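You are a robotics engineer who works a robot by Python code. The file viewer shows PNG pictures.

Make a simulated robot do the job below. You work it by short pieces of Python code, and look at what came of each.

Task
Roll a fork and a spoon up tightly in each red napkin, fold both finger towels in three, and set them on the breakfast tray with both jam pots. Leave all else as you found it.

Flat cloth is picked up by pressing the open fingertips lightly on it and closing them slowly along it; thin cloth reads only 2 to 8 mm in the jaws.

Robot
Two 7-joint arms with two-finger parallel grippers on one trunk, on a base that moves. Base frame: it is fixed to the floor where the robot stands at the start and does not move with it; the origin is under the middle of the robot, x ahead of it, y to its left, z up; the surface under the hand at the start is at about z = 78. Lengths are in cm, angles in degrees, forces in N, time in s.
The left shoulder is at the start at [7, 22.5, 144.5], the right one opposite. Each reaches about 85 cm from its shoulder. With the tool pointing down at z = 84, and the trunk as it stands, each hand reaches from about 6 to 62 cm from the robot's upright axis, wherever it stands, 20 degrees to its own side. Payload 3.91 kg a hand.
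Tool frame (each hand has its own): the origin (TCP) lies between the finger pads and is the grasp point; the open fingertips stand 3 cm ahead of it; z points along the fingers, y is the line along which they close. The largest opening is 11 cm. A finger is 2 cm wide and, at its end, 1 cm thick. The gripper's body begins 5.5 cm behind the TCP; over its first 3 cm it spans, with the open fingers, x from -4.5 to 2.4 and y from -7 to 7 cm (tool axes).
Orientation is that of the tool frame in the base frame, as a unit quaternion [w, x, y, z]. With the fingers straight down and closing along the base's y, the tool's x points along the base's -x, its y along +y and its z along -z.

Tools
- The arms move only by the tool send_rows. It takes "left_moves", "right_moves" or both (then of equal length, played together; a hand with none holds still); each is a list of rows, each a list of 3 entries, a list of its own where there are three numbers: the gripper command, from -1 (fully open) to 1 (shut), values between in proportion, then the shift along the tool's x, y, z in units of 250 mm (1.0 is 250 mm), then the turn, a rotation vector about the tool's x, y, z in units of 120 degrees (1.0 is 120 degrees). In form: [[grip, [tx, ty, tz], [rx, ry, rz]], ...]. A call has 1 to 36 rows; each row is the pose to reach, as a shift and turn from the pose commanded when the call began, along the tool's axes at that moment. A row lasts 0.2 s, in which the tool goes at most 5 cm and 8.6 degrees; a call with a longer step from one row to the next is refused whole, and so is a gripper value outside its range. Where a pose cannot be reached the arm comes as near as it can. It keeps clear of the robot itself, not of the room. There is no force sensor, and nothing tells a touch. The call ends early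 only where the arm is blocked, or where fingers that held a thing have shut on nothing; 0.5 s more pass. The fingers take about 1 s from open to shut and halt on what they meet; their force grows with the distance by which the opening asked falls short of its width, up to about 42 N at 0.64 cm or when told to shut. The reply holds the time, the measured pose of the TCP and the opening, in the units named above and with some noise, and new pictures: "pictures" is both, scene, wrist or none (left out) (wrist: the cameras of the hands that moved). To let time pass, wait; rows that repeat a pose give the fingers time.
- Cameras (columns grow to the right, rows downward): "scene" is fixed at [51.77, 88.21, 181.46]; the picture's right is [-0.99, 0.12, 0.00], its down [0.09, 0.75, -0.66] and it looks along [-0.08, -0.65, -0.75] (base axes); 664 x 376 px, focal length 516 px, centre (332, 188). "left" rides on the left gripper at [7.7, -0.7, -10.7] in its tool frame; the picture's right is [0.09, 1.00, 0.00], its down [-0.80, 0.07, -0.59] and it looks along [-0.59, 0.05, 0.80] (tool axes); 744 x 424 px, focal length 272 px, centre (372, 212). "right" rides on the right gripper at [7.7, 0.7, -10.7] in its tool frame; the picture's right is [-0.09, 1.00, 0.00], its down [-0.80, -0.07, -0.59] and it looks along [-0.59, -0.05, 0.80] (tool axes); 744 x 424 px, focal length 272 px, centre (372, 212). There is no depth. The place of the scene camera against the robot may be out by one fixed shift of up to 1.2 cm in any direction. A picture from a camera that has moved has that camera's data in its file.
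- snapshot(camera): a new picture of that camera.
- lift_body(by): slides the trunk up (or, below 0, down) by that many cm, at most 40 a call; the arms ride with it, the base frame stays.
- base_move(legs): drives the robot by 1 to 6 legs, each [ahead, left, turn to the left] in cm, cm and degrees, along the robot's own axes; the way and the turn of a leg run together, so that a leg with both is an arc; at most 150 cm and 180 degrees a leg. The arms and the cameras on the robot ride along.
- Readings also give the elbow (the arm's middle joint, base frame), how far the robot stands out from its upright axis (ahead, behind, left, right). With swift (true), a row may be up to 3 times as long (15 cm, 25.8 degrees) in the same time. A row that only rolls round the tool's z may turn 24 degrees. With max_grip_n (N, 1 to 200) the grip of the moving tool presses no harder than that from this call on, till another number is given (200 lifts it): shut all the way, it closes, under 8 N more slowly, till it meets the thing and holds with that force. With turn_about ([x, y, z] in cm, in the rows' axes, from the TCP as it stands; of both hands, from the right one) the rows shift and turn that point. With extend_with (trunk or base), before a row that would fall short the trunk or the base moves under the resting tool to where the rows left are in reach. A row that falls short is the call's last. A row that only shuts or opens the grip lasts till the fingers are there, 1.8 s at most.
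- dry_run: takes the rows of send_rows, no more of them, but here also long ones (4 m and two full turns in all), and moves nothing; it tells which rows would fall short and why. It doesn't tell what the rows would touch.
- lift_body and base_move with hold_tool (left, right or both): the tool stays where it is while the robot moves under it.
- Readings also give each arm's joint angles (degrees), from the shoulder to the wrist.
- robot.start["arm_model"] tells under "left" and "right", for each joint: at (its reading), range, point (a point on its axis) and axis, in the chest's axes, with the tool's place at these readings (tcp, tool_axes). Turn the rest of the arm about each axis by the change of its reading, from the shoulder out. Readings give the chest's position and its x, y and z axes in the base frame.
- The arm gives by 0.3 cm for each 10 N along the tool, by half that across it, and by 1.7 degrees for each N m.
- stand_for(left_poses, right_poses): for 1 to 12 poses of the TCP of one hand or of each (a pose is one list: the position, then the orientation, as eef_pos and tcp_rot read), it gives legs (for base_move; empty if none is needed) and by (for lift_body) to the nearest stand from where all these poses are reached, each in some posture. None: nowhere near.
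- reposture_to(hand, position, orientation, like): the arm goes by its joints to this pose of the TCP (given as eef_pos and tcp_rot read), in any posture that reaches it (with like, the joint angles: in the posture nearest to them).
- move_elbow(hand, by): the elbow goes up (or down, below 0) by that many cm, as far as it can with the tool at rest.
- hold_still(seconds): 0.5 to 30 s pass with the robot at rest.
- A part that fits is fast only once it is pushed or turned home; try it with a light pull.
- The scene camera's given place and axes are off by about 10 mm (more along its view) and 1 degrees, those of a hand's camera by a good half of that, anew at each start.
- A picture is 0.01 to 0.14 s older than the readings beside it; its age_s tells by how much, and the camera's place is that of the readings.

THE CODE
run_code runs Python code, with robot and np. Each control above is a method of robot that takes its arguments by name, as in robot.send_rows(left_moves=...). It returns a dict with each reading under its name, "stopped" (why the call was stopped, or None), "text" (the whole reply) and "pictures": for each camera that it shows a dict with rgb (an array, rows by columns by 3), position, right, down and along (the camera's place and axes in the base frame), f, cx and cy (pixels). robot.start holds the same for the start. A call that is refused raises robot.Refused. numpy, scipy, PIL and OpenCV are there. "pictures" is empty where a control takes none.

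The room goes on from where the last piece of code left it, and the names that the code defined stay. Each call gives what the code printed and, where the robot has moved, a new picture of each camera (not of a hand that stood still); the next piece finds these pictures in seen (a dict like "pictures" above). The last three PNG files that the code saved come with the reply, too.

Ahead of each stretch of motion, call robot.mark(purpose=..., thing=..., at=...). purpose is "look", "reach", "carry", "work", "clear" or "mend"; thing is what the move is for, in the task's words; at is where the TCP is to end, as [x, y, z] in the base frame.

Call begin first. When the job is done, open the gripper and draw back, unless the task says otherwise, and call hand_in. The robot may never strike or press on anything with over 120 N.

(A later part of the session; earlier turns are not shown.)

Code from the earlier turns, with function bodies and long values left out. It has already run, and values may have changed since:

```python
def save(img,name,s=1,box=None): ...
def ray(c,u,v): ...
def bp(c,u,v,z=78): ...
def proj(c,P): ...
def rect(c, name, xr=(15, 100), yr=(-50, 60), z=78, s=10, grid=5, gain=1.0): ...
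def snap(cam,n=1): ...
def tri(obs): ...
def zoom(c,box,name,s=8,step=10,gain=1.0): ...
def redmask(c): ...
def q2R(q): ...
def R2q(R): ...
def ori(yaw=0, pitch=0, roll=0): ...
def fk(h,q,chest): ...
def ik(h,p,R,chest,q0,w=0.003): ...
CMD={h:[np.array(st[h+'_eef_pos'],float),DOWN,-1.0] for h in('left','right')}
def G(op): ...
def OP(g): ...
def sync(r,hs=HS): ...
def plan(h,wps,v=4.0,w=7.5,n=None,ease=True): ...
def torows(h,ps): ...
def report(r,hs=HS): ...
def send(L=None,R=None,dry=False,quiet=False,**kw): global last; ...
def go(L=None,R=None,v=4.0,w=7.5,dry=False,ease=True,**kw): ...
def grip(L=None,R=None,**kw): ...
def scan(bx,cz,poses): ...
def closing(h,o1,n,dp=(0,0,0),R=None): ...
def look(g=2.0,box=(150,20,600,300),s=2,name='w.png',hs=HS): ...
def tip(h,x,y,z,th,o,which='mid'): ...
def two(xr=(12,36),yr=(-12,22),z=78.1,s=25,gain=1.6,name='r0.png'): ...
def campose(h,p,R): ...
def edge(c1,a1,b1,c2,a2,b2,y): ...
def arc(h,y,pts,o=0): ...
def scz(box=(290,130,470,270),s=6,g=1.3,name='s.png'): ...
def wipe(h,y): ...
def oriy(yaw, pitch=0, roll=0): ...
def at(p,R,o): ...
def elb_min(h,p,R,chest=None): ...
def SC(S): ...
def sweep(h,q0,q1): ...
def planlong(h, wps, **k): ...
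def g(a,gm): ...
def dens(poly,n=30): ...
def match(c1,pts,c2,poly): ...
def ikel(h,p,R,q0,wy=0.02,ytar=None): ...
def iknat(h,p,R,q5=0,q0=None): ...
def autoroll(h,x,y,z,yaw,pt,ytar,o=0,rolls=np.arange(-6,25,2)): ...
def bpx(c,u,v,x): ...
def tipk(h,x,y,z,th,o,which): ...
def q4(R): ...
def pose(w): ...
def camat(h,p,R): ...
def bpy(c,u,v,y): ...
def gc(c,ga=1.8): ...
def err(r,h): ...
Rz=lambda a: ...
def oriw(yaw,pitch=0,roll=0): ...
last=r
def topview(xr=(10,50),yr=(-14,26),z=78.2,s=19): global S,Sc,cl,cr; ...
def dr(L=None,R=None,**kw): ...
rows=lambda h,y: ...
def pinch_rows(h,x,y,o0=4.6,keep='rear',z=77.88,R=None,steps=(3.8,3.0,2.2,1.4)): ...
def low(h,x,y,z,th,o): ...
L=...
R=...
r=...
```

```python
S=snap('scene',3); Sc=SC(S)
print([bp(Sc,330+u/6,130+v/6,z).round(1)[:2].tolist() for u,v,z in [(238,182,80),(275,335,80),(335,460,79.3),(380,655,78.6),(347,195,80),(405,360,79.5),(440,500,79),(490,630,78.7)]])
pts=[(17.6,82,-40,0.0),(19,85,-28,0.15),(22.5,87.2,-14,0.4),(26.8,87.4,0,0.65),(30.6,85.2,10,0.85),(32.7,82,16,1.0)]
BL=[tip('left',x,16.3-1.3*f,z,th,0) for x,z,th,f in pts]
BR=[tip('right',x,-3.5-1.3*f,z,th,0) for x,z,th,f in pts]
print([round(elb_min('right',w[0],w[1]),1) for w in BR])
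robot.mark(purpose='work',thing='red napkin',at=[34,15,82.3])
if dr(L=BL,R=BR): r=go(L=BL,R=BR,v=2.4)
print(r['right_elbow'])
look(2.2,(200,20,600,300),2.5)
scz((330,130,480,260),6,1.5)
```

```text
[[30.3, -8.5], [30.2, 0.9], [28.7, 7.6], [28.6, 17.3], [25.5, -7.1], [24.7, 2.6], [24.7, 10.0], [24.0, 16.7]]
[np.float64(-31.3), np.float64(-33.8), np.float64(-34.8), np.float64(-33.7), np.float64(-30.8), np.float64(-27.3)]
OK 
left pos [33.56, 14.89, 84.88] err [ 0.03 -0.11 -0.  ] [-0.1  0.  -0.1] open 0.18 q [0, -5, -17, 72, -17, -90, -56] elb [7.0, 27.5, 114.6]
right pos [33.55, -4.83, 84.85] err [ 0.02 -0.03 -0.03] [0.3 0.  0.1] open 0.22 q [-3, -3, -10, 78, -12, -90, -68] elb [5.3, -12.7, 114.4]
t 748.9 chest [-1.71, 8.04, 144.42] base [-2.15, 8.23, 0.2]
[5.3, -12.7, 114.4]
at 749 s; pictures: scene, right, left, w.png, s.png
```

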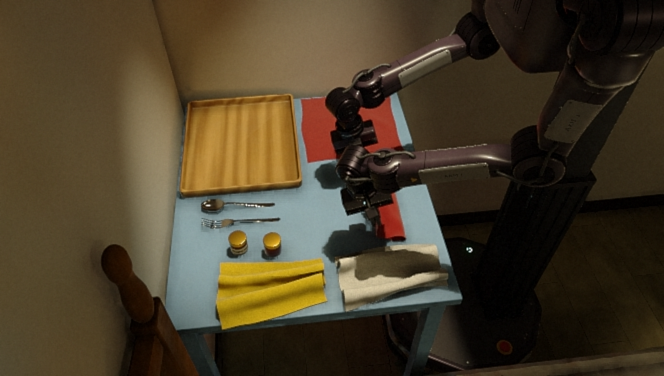

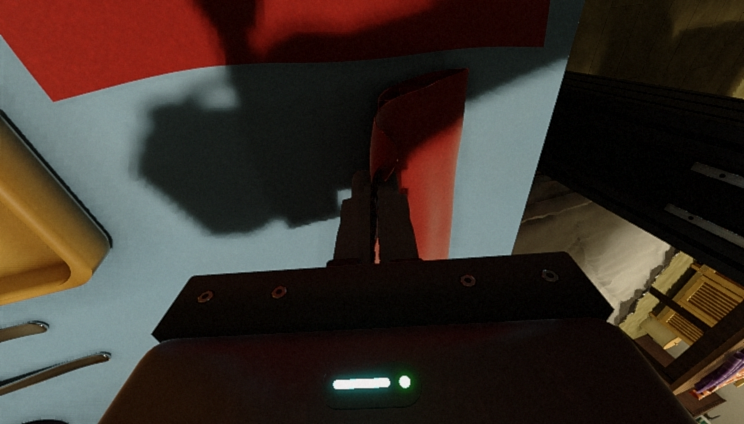

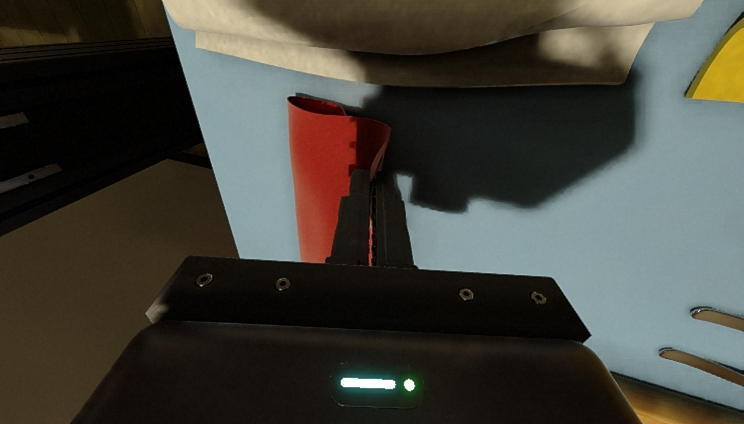

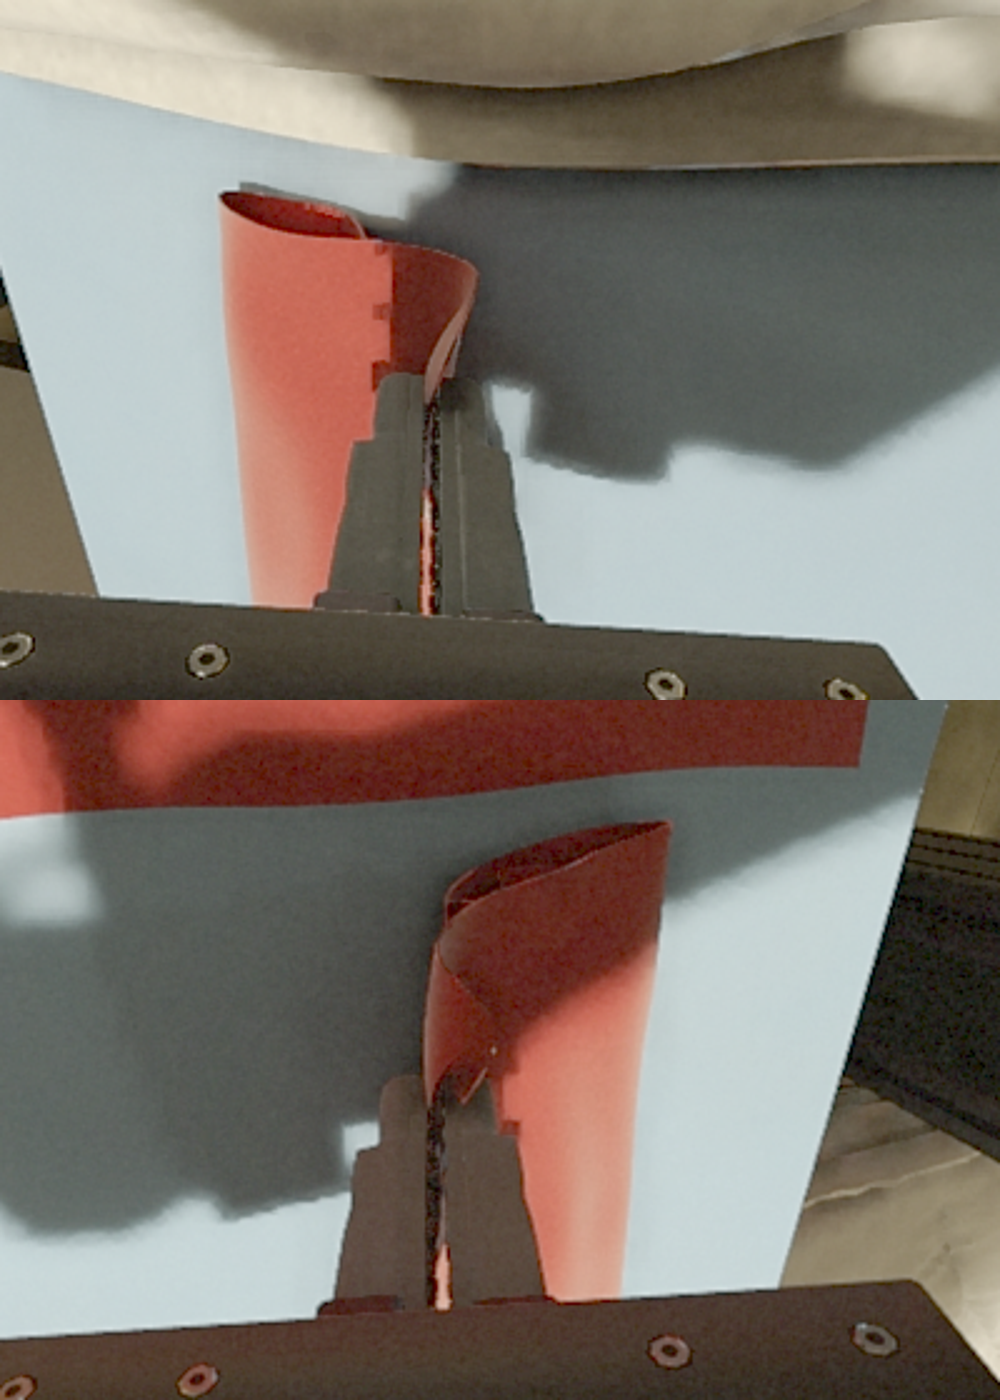

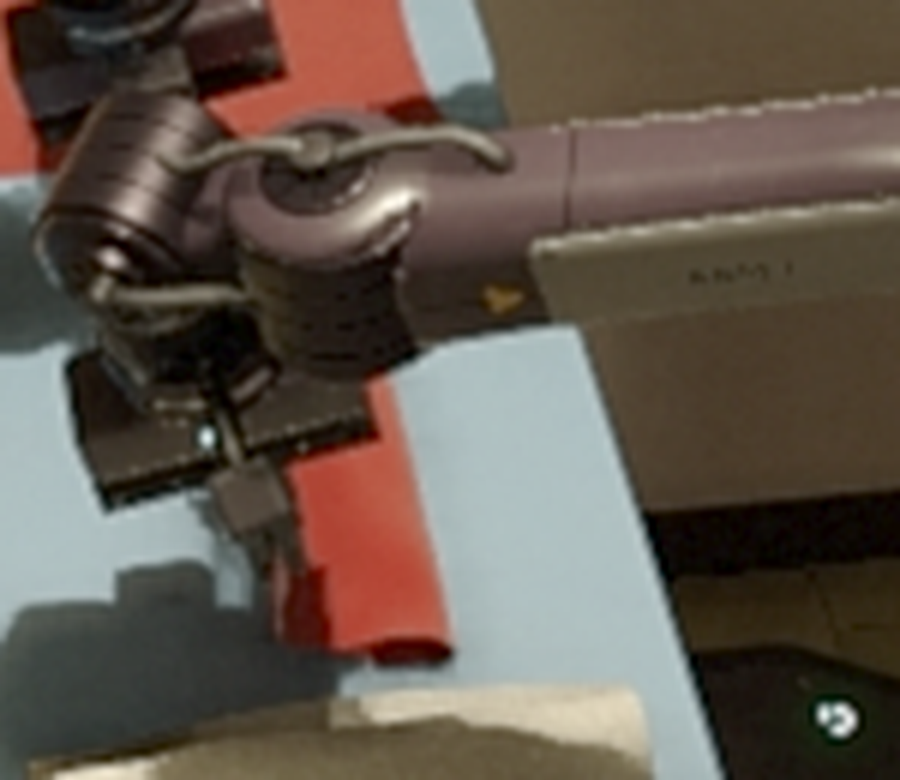

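```python
cr=snap('right',3); cl=snap('left',3); S=snap('scene',3); Sc=SC(S)
print('L near fold',tri([(cl,288,98.5),(Sc,330+452/6,130+652/6)]))
for z in (78.5,79,79.5,80):
    print(z,'L',bp(cl,288,98.5,z).round(1)[:2],bp(cl,293,160,z).round(1)[:2],bp(cl,300,260,z).round(1)[:2],'farL',bp(cl,346,113,z).round(1)[:2],'R',bp(cr,467,69,z).round(1)[:2],bp(cr,459,160,z).round(1)[:2],bp(cr,449,258,z).round(1)[:2],'farR',bp(cr,378,100,z).round(1)[:2])
a=(255*(cl['rgb']/255.0)**(1/2.4)).astype(np.uint8); save(a,'a.png',8,(275,80,405,190))
a=(255*(cr['rgb']/255.0)**(1/2.6)).astype(np.uint8); save(a,'b.png',8,(355,55,485,195))
```

```text
L near fold (array([25.76134511, 17.64610946, 78.73269829]), [array([-0.2,  0.2]), array([-0. ,  0.1])])
78.5 L [25.6 17.6] [25.6 13.1] [25.3  2.1] farL [29.7 17.3] R [25. -9.] [24.9 -2.7] [24.7  8.2] farR [31.  -8.1]
79 L [25.9 17.7] [25.9 13.4] [25.6  2.7] farL [29.9 17.5] R [25.4 -9.1] [25.2 -3. ] [25.1  7.6] farR [31.2 -8.2]
79.5 L [26.2 17.9] [26.2 13.7] [25.9  3.3] farL [30.1 17.6] R [25.7 -9.2] [25.5 -3.3] [25.4  7. ] farR [31.3 -8.3]
80 L [26.5 18. ] [26.5 14. ] [26.2  4. ] farL [30.3 17.8] R [26.  -9.3] [25.8 -3.5] [25.7  6.4] farR [31.5 -8.5]
at 749 s; pictures: a.png, b.png
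```

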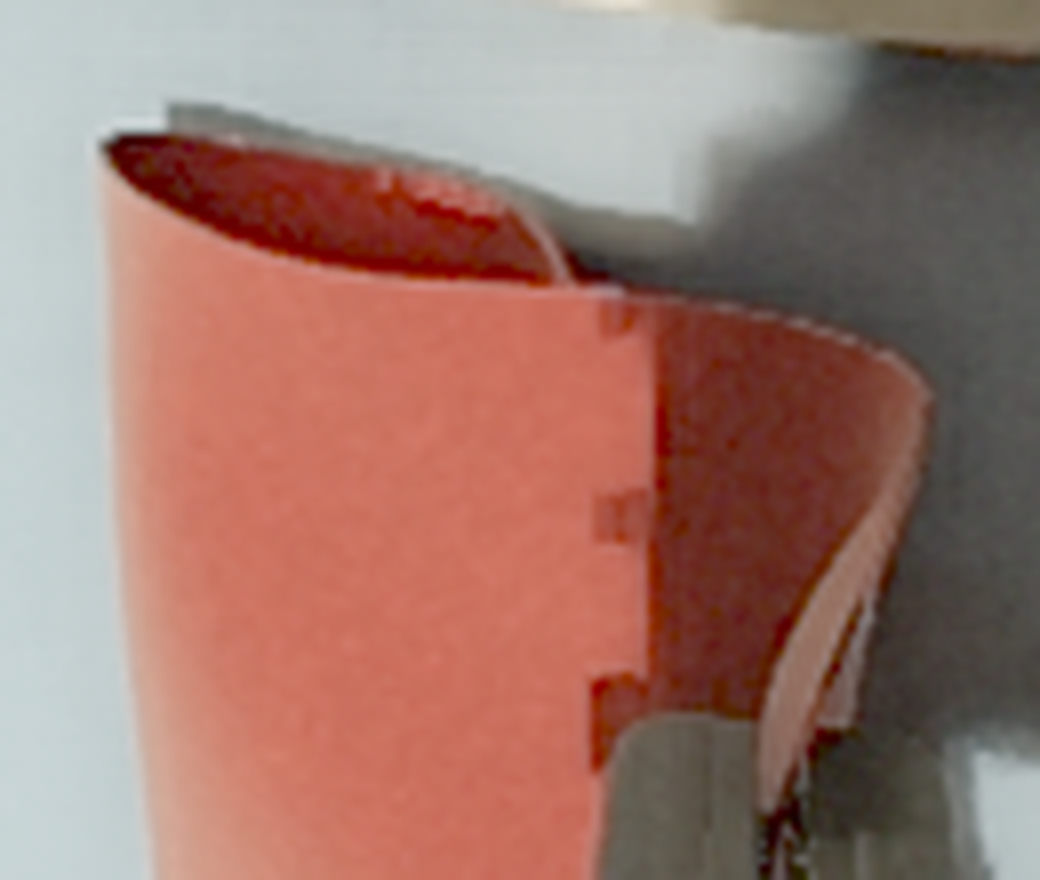

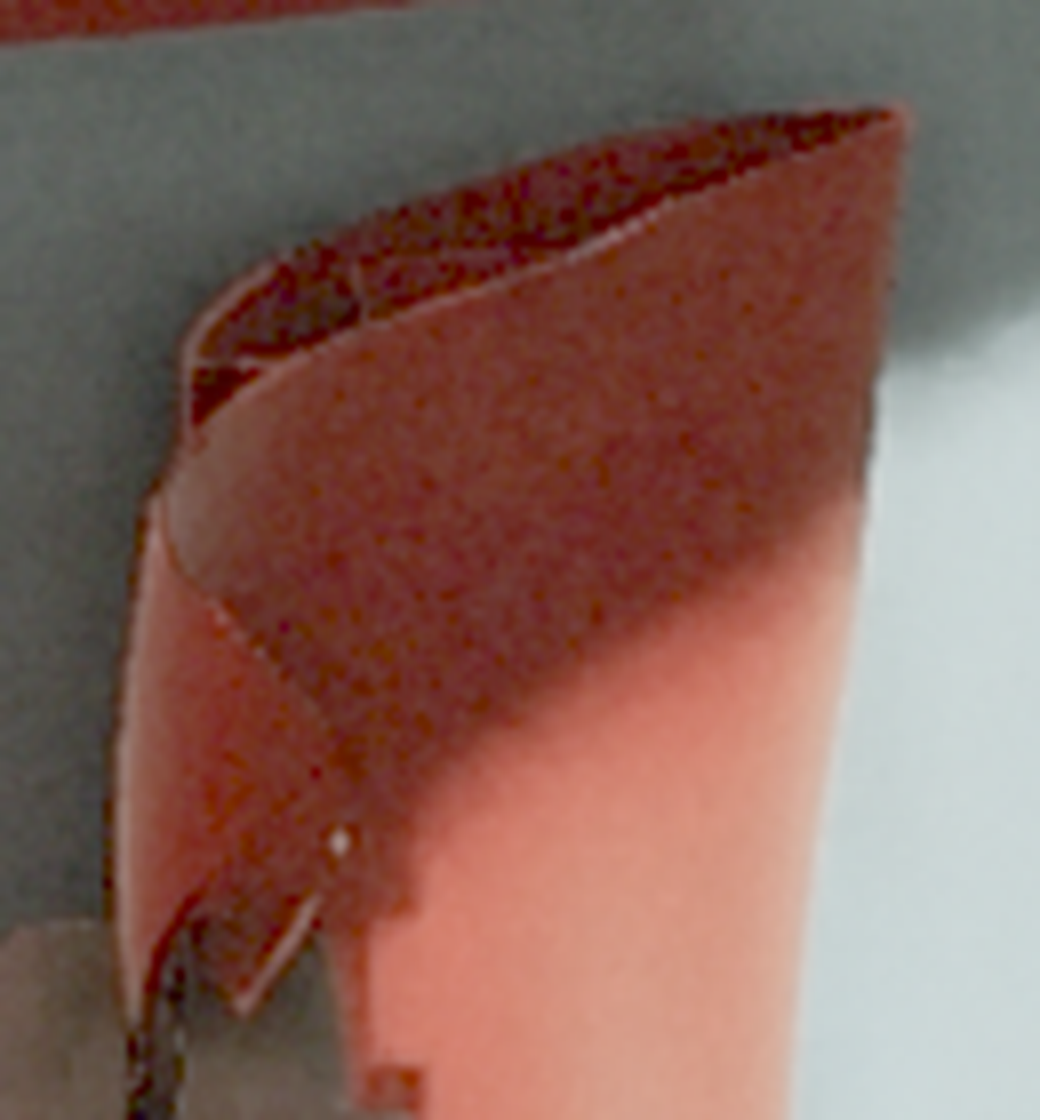

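```python
L=[tip('left',33.6,14.9,80.6,18,0),tip('left',33.9,14.9,79.1,20,0)]
R=[tip('right',34.3,-4.9,80.8,20,0),tip('right',35.1,-4.9,79.2,24,0)]
if dr(L=L,R=R): r=go(L=L,R=R,v=1.2)
cr=snap('right',3); cl=snap('left',3)
a=(255*(cl['rgb']/255.0)**(1/2.4)).astype(np.uint8); save(a,'a.png',5,(245,70,425,270))
a=(255*(cr['rgb']/255.0)**(1/2.6)).astype(np.uint8); save(a,'b.png',5,(335,55,515,270))
topview((20,42),(-12,22),79,23)
```

```text
OK 
left pos [34.96, 14.8, 81.97] err [ 0.03 -0.1   0.05] [-0.  -0.3 -0.1] open 0.18 q [8, -7, -15, 58, -16, -86, -58] elb [10.9, 26.6, 115.3]
right pos [36.36, -4.88, 81.92] err [ 0.04  0.02 -0.02] [-0.2 -0.1  0.1] open 0.22 q [10, -5, -7, 56, -11, -90, -70] elb [12.3, -11.7, 115.4]
t 750.5 chest [-1.61, 8.03, 144.42] base [-2.14, 8.23, 0.2]
at 751 s; pictures: scene, right, left, b.png, r.png, s.png
```

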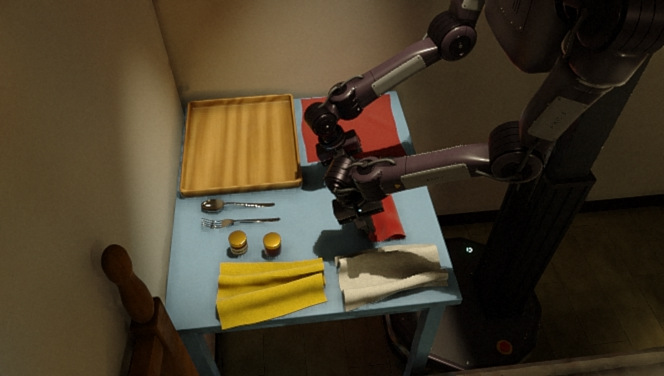

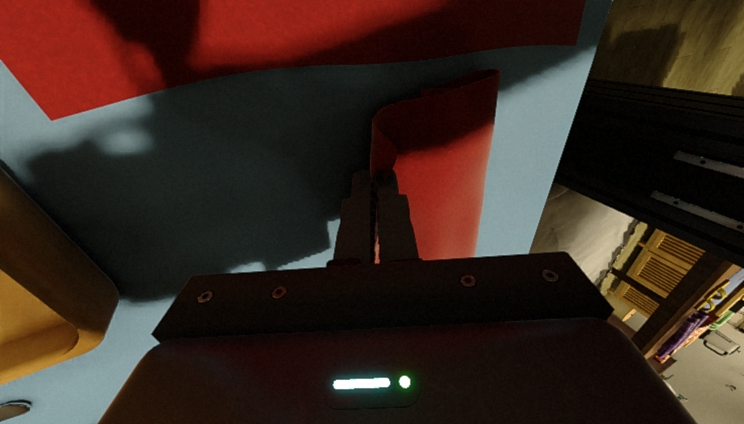

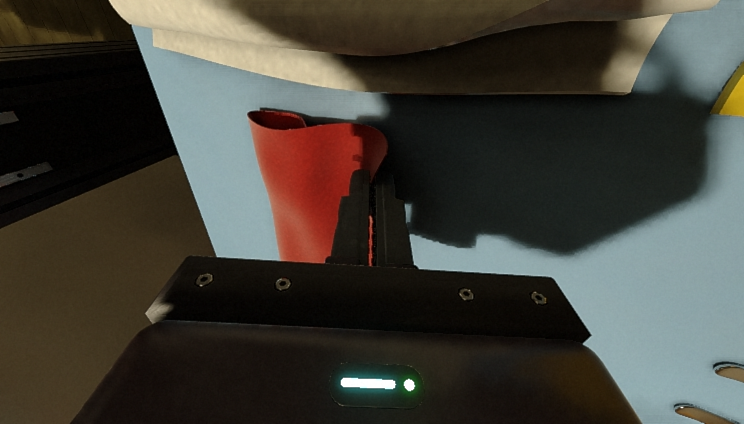

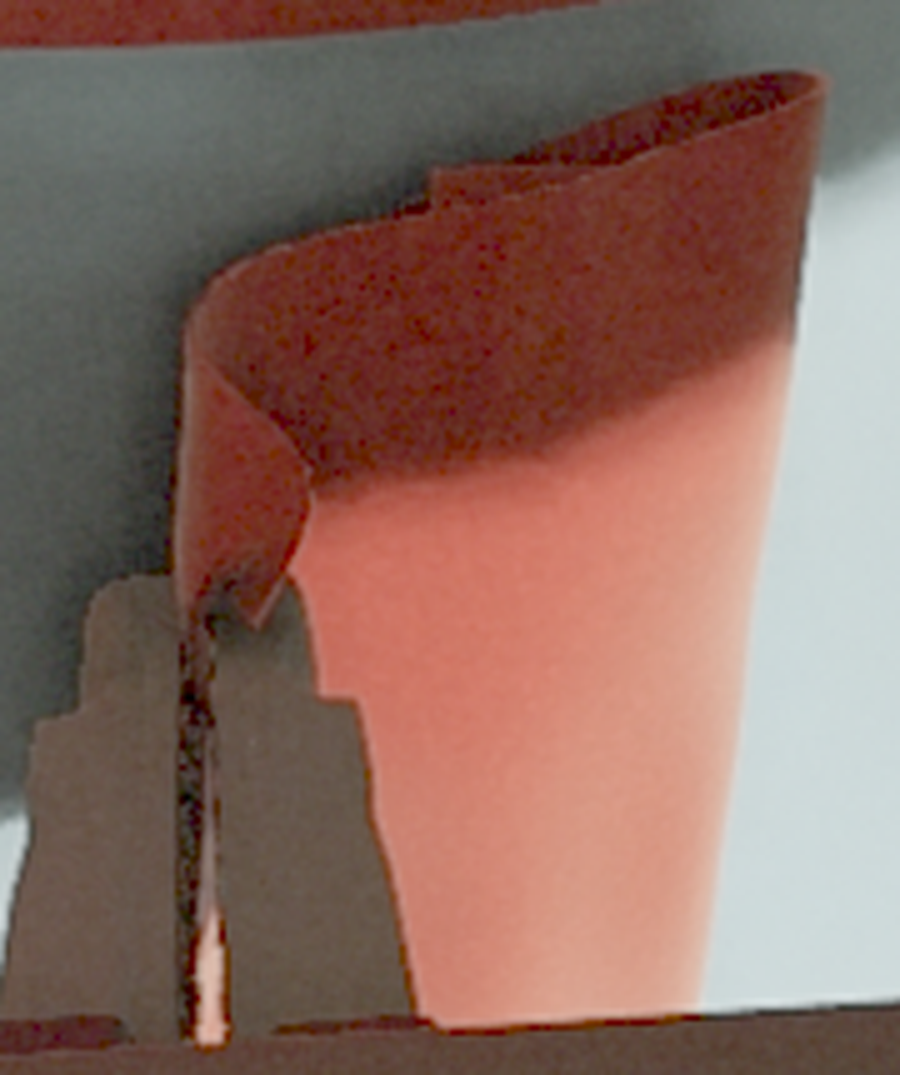

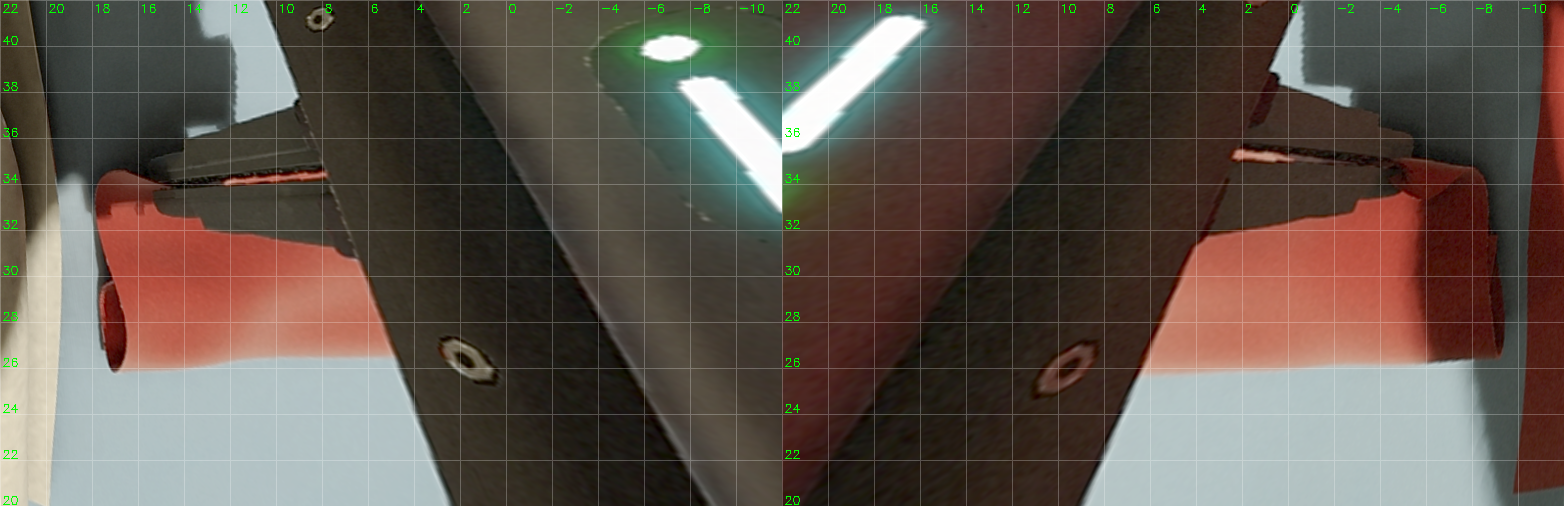

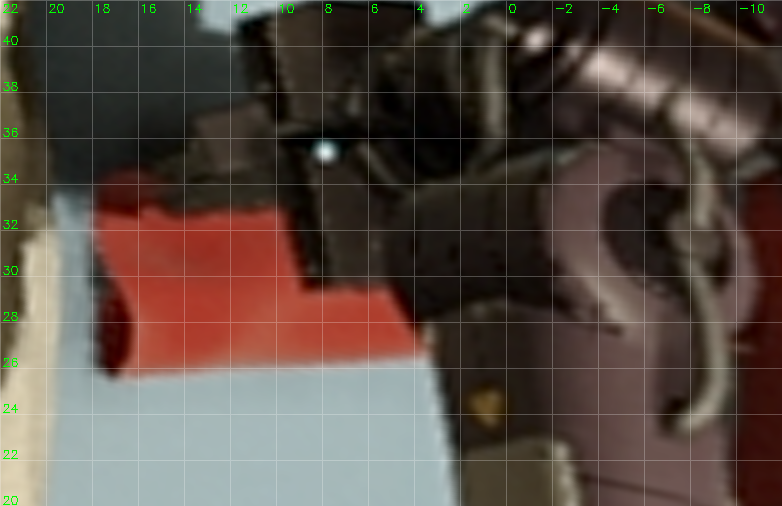

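```python
r=grip(L=1.6,R=1.6,quiet=True)
robot.mark(purpose='reach',thing='rolled napkin',at=[28,16.3,88])
L=[tip('left',36.6,15,79.2,20,1.6),tip('left',37.3,15.3,82,15,3),tip('left',33,16,86,5,5.5),tip('left',28.2,16.3,85,0,6.5)]
R=[tip('right',37.8,-5.3,79.3,24,1.6),tip('right',38.5,-5.8,82,18,3),tip('right',34,-7,86,6,6),tip('right',29.2,-7.4,85,0,7.5)]
if dr(L=L,R=R): r=go(L=L,R=R,v=3)
print(r['right_elbow'])
look(2.2,(200,20,600,300),2.5)
topview((20,42),(-12,22),79,23)
```

```text
OK 
left pos [28.14, 16.26, 88.08] err [-0.06 -0.04  0.08] [-0.1  0.1  0.1] open 6.61 q [-15, 12, -29, 99, -14, -80, -45] elb [-1.1, 35.6, 115.4]
right pos [29.21, -7.43, 87.98] err [ 0.01 -0.03 -0.02] [ 0.  -0.2  0. ] open 7.49 q [-22, 8, -14, 102, -12, -78, -62] elb [-4.0, -18.3, 116.0]
t 758.8 chest [-1.83, 8.03, 144.42] base [-2.14, 8.23, 0.2]
[-4.0, -18.3, 116.0]
at 759 s; pictures: scene, right, left, w.png, r.png, s.png
```

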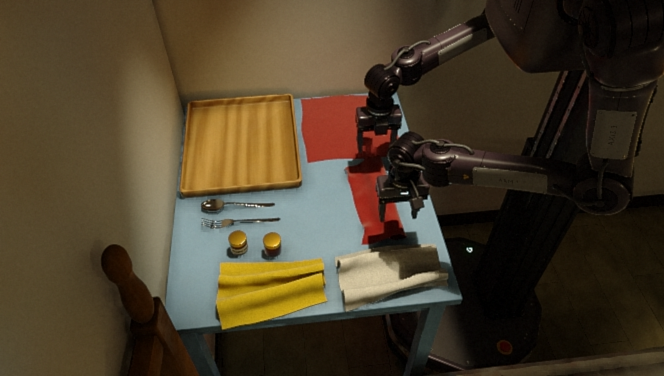

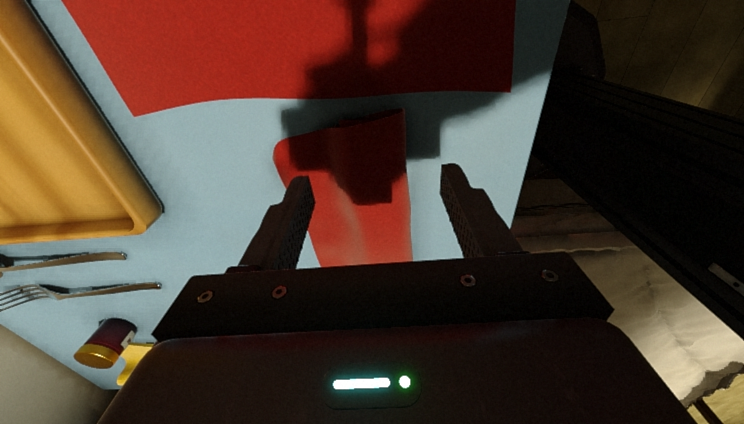

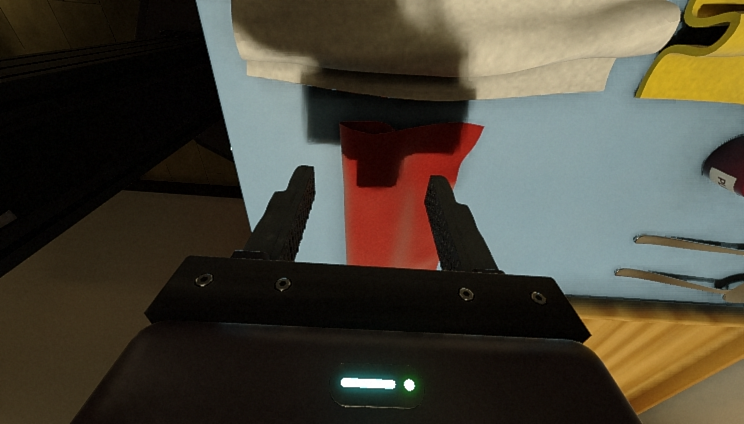

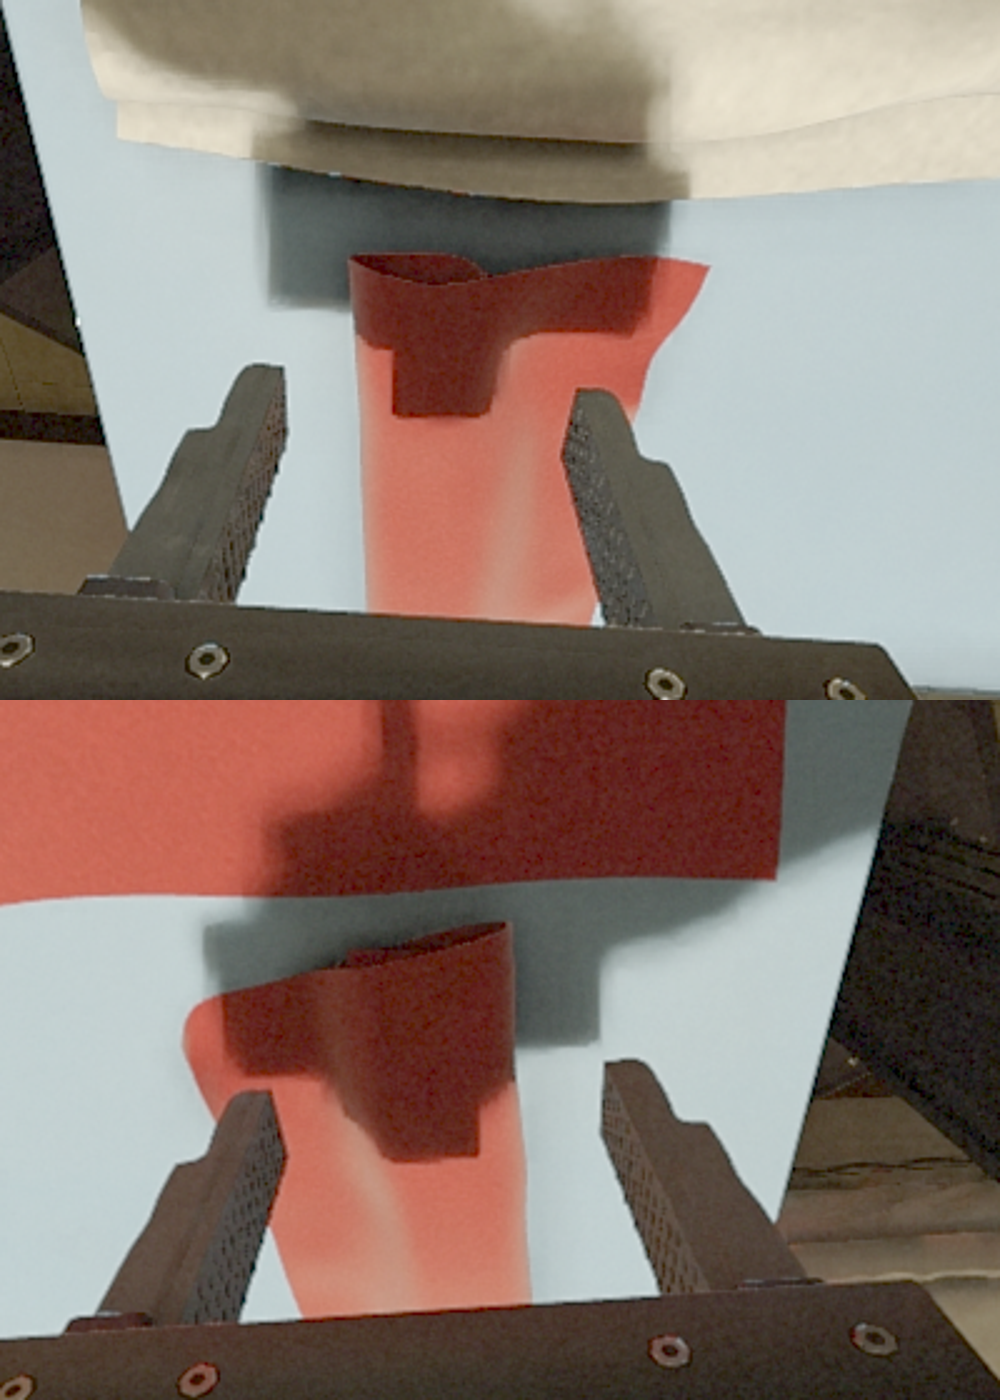

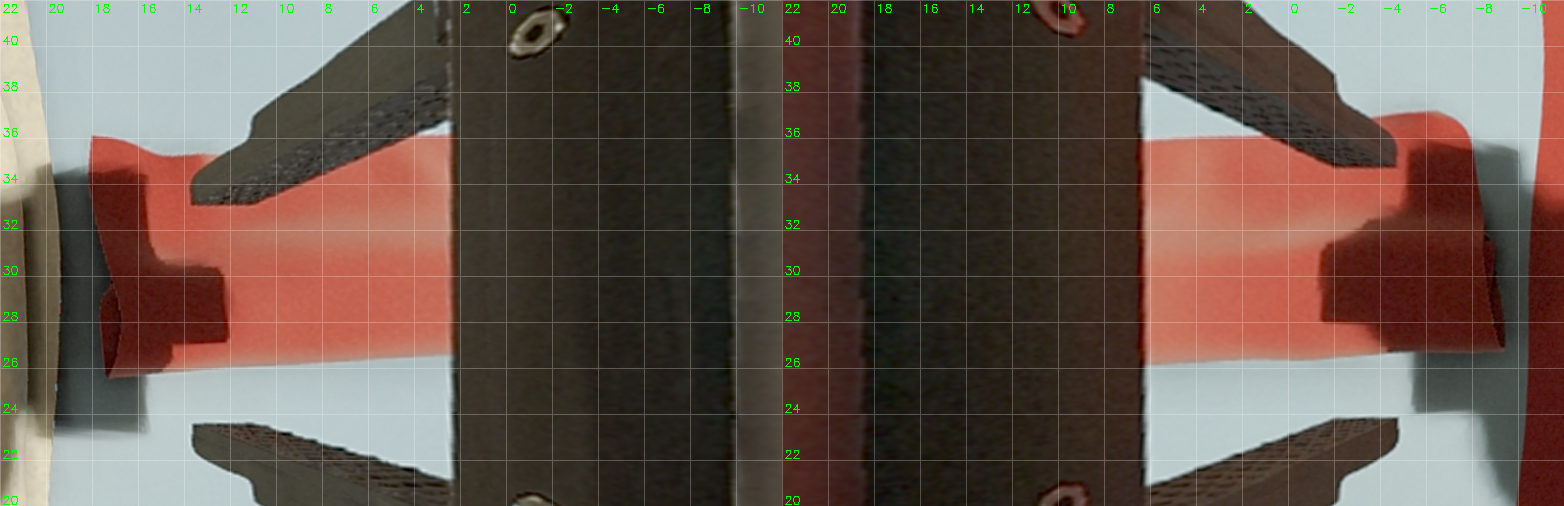

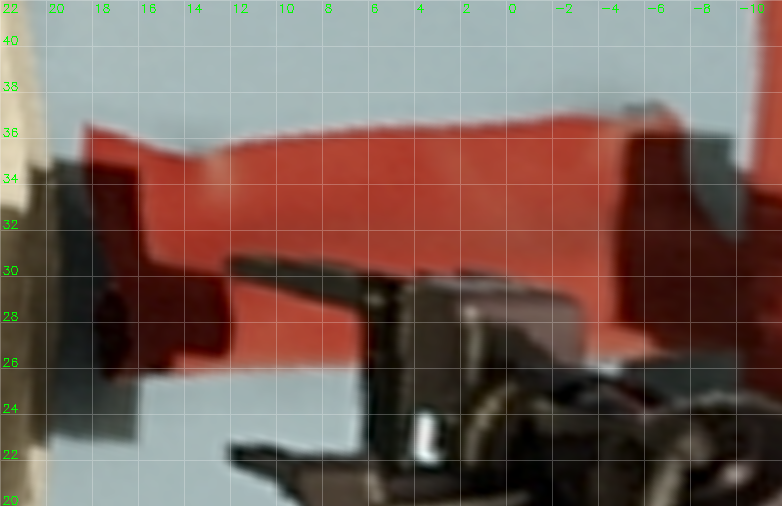

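```python
for xr in (59.5,):
  for rl,rr in [(0,0),(-12,-8),(-20,-8)]:
    Lp=[pose(at((46,-6.3,82),ori(-90,0,rl),0)),pose(at((xr,-6.3,79),ori(-90,0,rl),0))]
    Rp=[pose(at((46.5,-30,82),ori(90,0,rr),0)),pose(at((xr,-30,79),ori(90,0,rr),0))]
    s=robot.stand_for(left_poses=Lp,right_poses=Rp); print(xr,rl,rr,s['text'][:300])
# own IK check
ql=last['left_joint angles']; qr=last['right_joint angles']
for bx,by,dz in [(10,1.2,-12),(10,1.2,-18),(10,-1,-14),(12,-2,-14),(6,-2,-18)]:
    ch=np.array([bx+0.5,by-0.2,144.4+dz]); out=[]
    for x,z,pit in [(46,82,0),(59.5,79,0),(59.5,79,-10)]:
        w=at((x,-6.3,z),ori(-90,pit,-12),0); q,e=ik('left',w[0],w[1],ch,ql); el=fk('left',q,ch)[2][3]
        w=at((x,-30,z),ori(90,pit,-8),0); q2,e2=ik('right',w[0],w[1],ch,qr); er=fk('right',q2,ch)[2][3]
        out.append(f"  x{x} L e{e:.1f} q{np.round(q).astype(int).tolist()} el{el.round(0).tolist()} | R e{e2:.1f} q{np.round(q2).astype(int).tolist()} el{er.round(0).tolist()}")
    print(bx,by,dz); print('\n'.join(out))
```

```text
59.5 0 0 legs: [[15.0, -7.5, 0.0]]
by: -30.0
59.5 -12 -8 legs: [[15.0, -7.5, 0.0]]
by: -20.0
59.5 -20 -8 legs: [[15.0, -7.5, 0.0]]
by: -20.0
10 1.2 -12
  x46 L e0.0 q[-5, -8, -31, 94, -14, -88, -46] el[16.0, 18.0, 103.0] | R e0.0 q[-17, 4, 10, 111, -17, -93, -81] el[10.0, -24.0, 103.0]
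  x59.5 L e0.0 q[18, -16, -19, 61, -16, -79, -52] el[28.0, 15.0, 106.0] | R e0.0 q[9, 9, 3, 80, -18, -89, -76] el[24.0, -26.0, 104.0]
  x59.5 L e0.0 q[13, -9, -29, 70, -12, -72, -47] el[26.0, 18.0, 104.0] | R e0.0 q[2, 11, 2, 88, -19, -79, -73] el[20.0, -27.0, 103.0]
10 1.2 -18
  x46 L e0.0 q[-6, -10, -32, 102, -12, -97, -47] el[16.0, 17.0, 97.0] | R e0.0 q[-16, 2, 11, 119, -13, -103, -87] el[11.0, -23.0, 97.0]
  x59.5 L e0.0 q[17, -18, -18, 72, -15, -89, -53] el[27.0, 14.0, 100.0] | R e0.0 q[9, 7, 6, 89, -16, -98, -81] el[24.0, -25.0, 97.0]
  x59.5 L e0.0 q[12, -11, -27, 80, -13, -81, -47] el[25.0, 17.0, 98.0] | R e0.0 q[2, 7, 7, 97, -19, -89, -78] el[20.0, -26.0, 97.0]
10 -1 -14
  x46 L e0.0 q[-8, -8, -28, 100, -14, -91, -49] el[15.0, 16.0, 101.0] | R e0.0 q[-17, 5, 6, 114, -15, -97, -80] el[10.0, -26.0, 101.0]
  x59.5 L e0.0 q[16, -15, -16, 68, -17, -84, -53] el[27.0, 13.0, 103.0] | R e0.0 q[9, 8, 1, 84, -16, -93, -76] el[24.0, -28.0, 101.0]
  x59.5 L e0.0 q[11, -8, -26, 77, -14, -76, -48] el[25.0, 16.0, 102.0] | R e0.0 q[1, 10, 0, 91, -18, -83, -72] el[20.0, -29.0, 101.0]
12 -2 -14
  x46 L e0.0 q[-12, -6, -29, 104, -14, -91, -49] el[15.0, 16.0, 101.0] | R e0.0 q[-21, 5, 5, 118, -14, -96, -78] el[10.0, -27.0, 102.0]
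  x59.5 L e0.0 q[11, -14, -17, 75, -17, -85, -54] el[27.0, 12.0, 102.0] | R e0.0 q[5, 7, 0, 88, -16, -93, -75] el[24.0, -28.0, 101.0]
  x59.5 L e0.0 q[7, -7, -26, 82, -15, -77, -48] el[25.0, 16.0, 101.0] | R e0.0 q[-2, 10, -1, 96, -17, -83, -71] el[20.0, -30.0, 101.0]
6 -2 -18
  x46 L e0.0 q[-3, -13, -24, 100, -14, -98, -54] el[14.0, 13.0, 97.0] | R e0.0 q[-8, 4, 4, 113, -13, -105, -81] el[11.0, -27.0, 97.0]
  x59.5 L e0.0 q[23, -17, -11, 66, -17, -88, -56] el[26.0, 11.0, 101.0] | R e0.0 q[17, 6, 0, 80, -15, -97, -77] el[24.0, -28.0, 98.0]
  x59.5 L e0.0 q[17, -11, -20, 75, -16, -81, -51] el[23.0, 14.0, 99.0] | R e0.0 q[9, 8, 0, 89, -17, -88, -74] el[20.0, -29.0, 97.0]
at 759 s; pictures: scene
```

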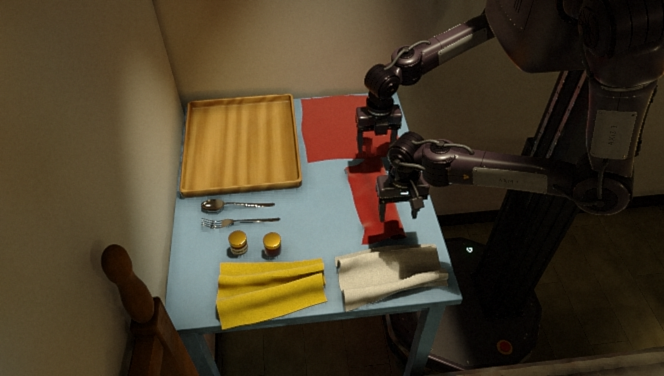

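```python
robot.mark(purpose='reach',thing='rolled napkin',at=[27.8,16.3,81])
L=[tip('left',27.8,16.3,81,0,6.0),tip('left',27.8,16.3,78.0,0,6.0)+(1.3,)]
R=[tip('right',29.1,-7.4,81,0,7.2),tip('right',29.1,-7.4,78.0,0,7.2)+(1.3,)]
if dr(L=L,R=R): r=go(L=L,R=R,v=2.5)
look(2.4,(250,60,500,300),3)
```

```text
OK 
left pos [27.81, 16.28, 81.17] err [ 0.01 -0.02  0.17] [-0.1 -0.2  0.2] open 6.01 q [-10, 12, -34, 84, -11, -68, -44] elb [1.3, 35.8, 115.1]
right pos [29.16, -7.4, 81.12] err [0.06 0.   0.12] [-0.  -0.3  0. ] open 7.18 q [-17, 9, -18, 87, -8, -68, -63] elb [-1.7, -18.5, 115.4]
t 760.2 chest [-1.9, 8.05, 144.44] base [-2.15, 8.23, 0.2]
at 761 s; pictures: scene, right, left, w.png
```

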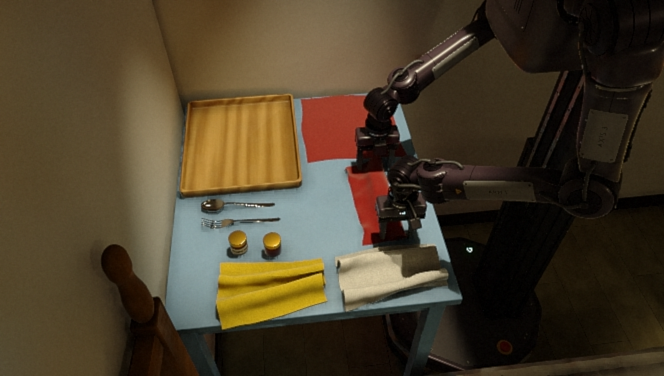

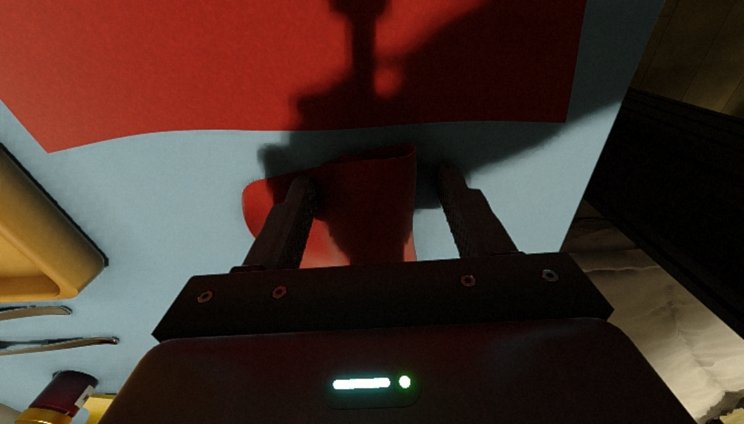

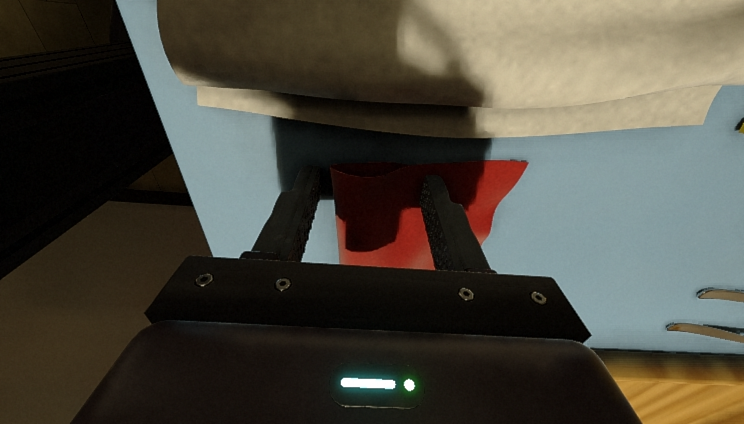

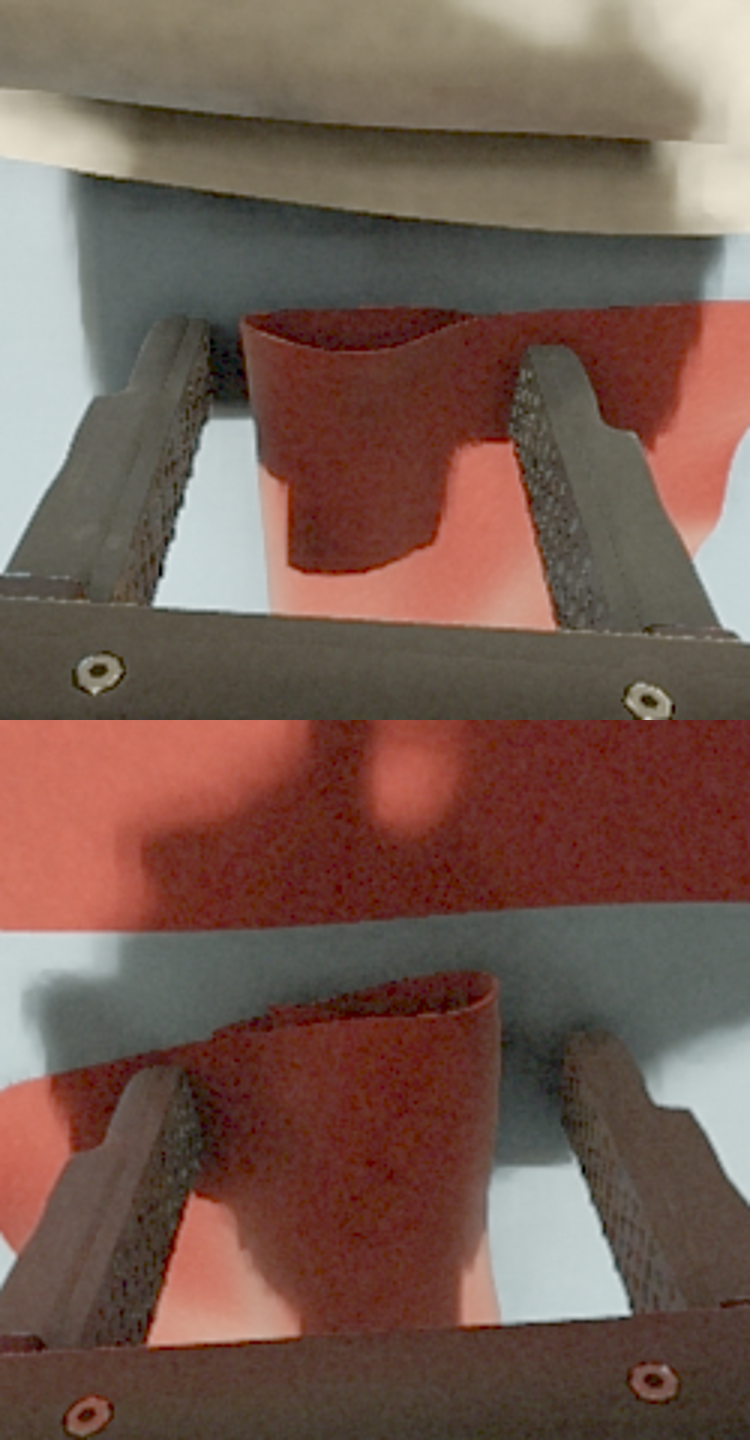

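```python
pl=[(CMD['left'][0],CMD['left'][1],G(o)) for o in (5.2,4.4,3.6,2.9,2.2)]
pr=[(CMD['right'][0],CMD['right'][1],G(o)) for o in (6.2,5.2,4.2,3.3,2.5)]
r=send(pl,pr,max_grip_n=15)
look(2.4,(290,100,460,270),4)
scz((330,130,480,260),6,1.5)
```

```text
left pos [27.99, 16.19, 81.24] err [ 0.19 -0.11  0.24] [-0.2 -0.4  0.3] open 2.2 q [-10, 12, -34, 84, -11, -68, -44] elb [1.3, 35.7, 115.0]
right pos [29.3, -7.35, 81.16] err [0.2  0.05 0.16] [-0.1 -0.2  0.2] open 2.32 q [-16, 9, -18, 87, -8, -68, -63] elb [-1.6, -18.5, 115.4]
t 769.6 chest [-1.84, 8.06, 144.42] base [-2.14, 8.23, 0.2]
at 770 s; pictures: scene, right, left, w.png, s.png
```

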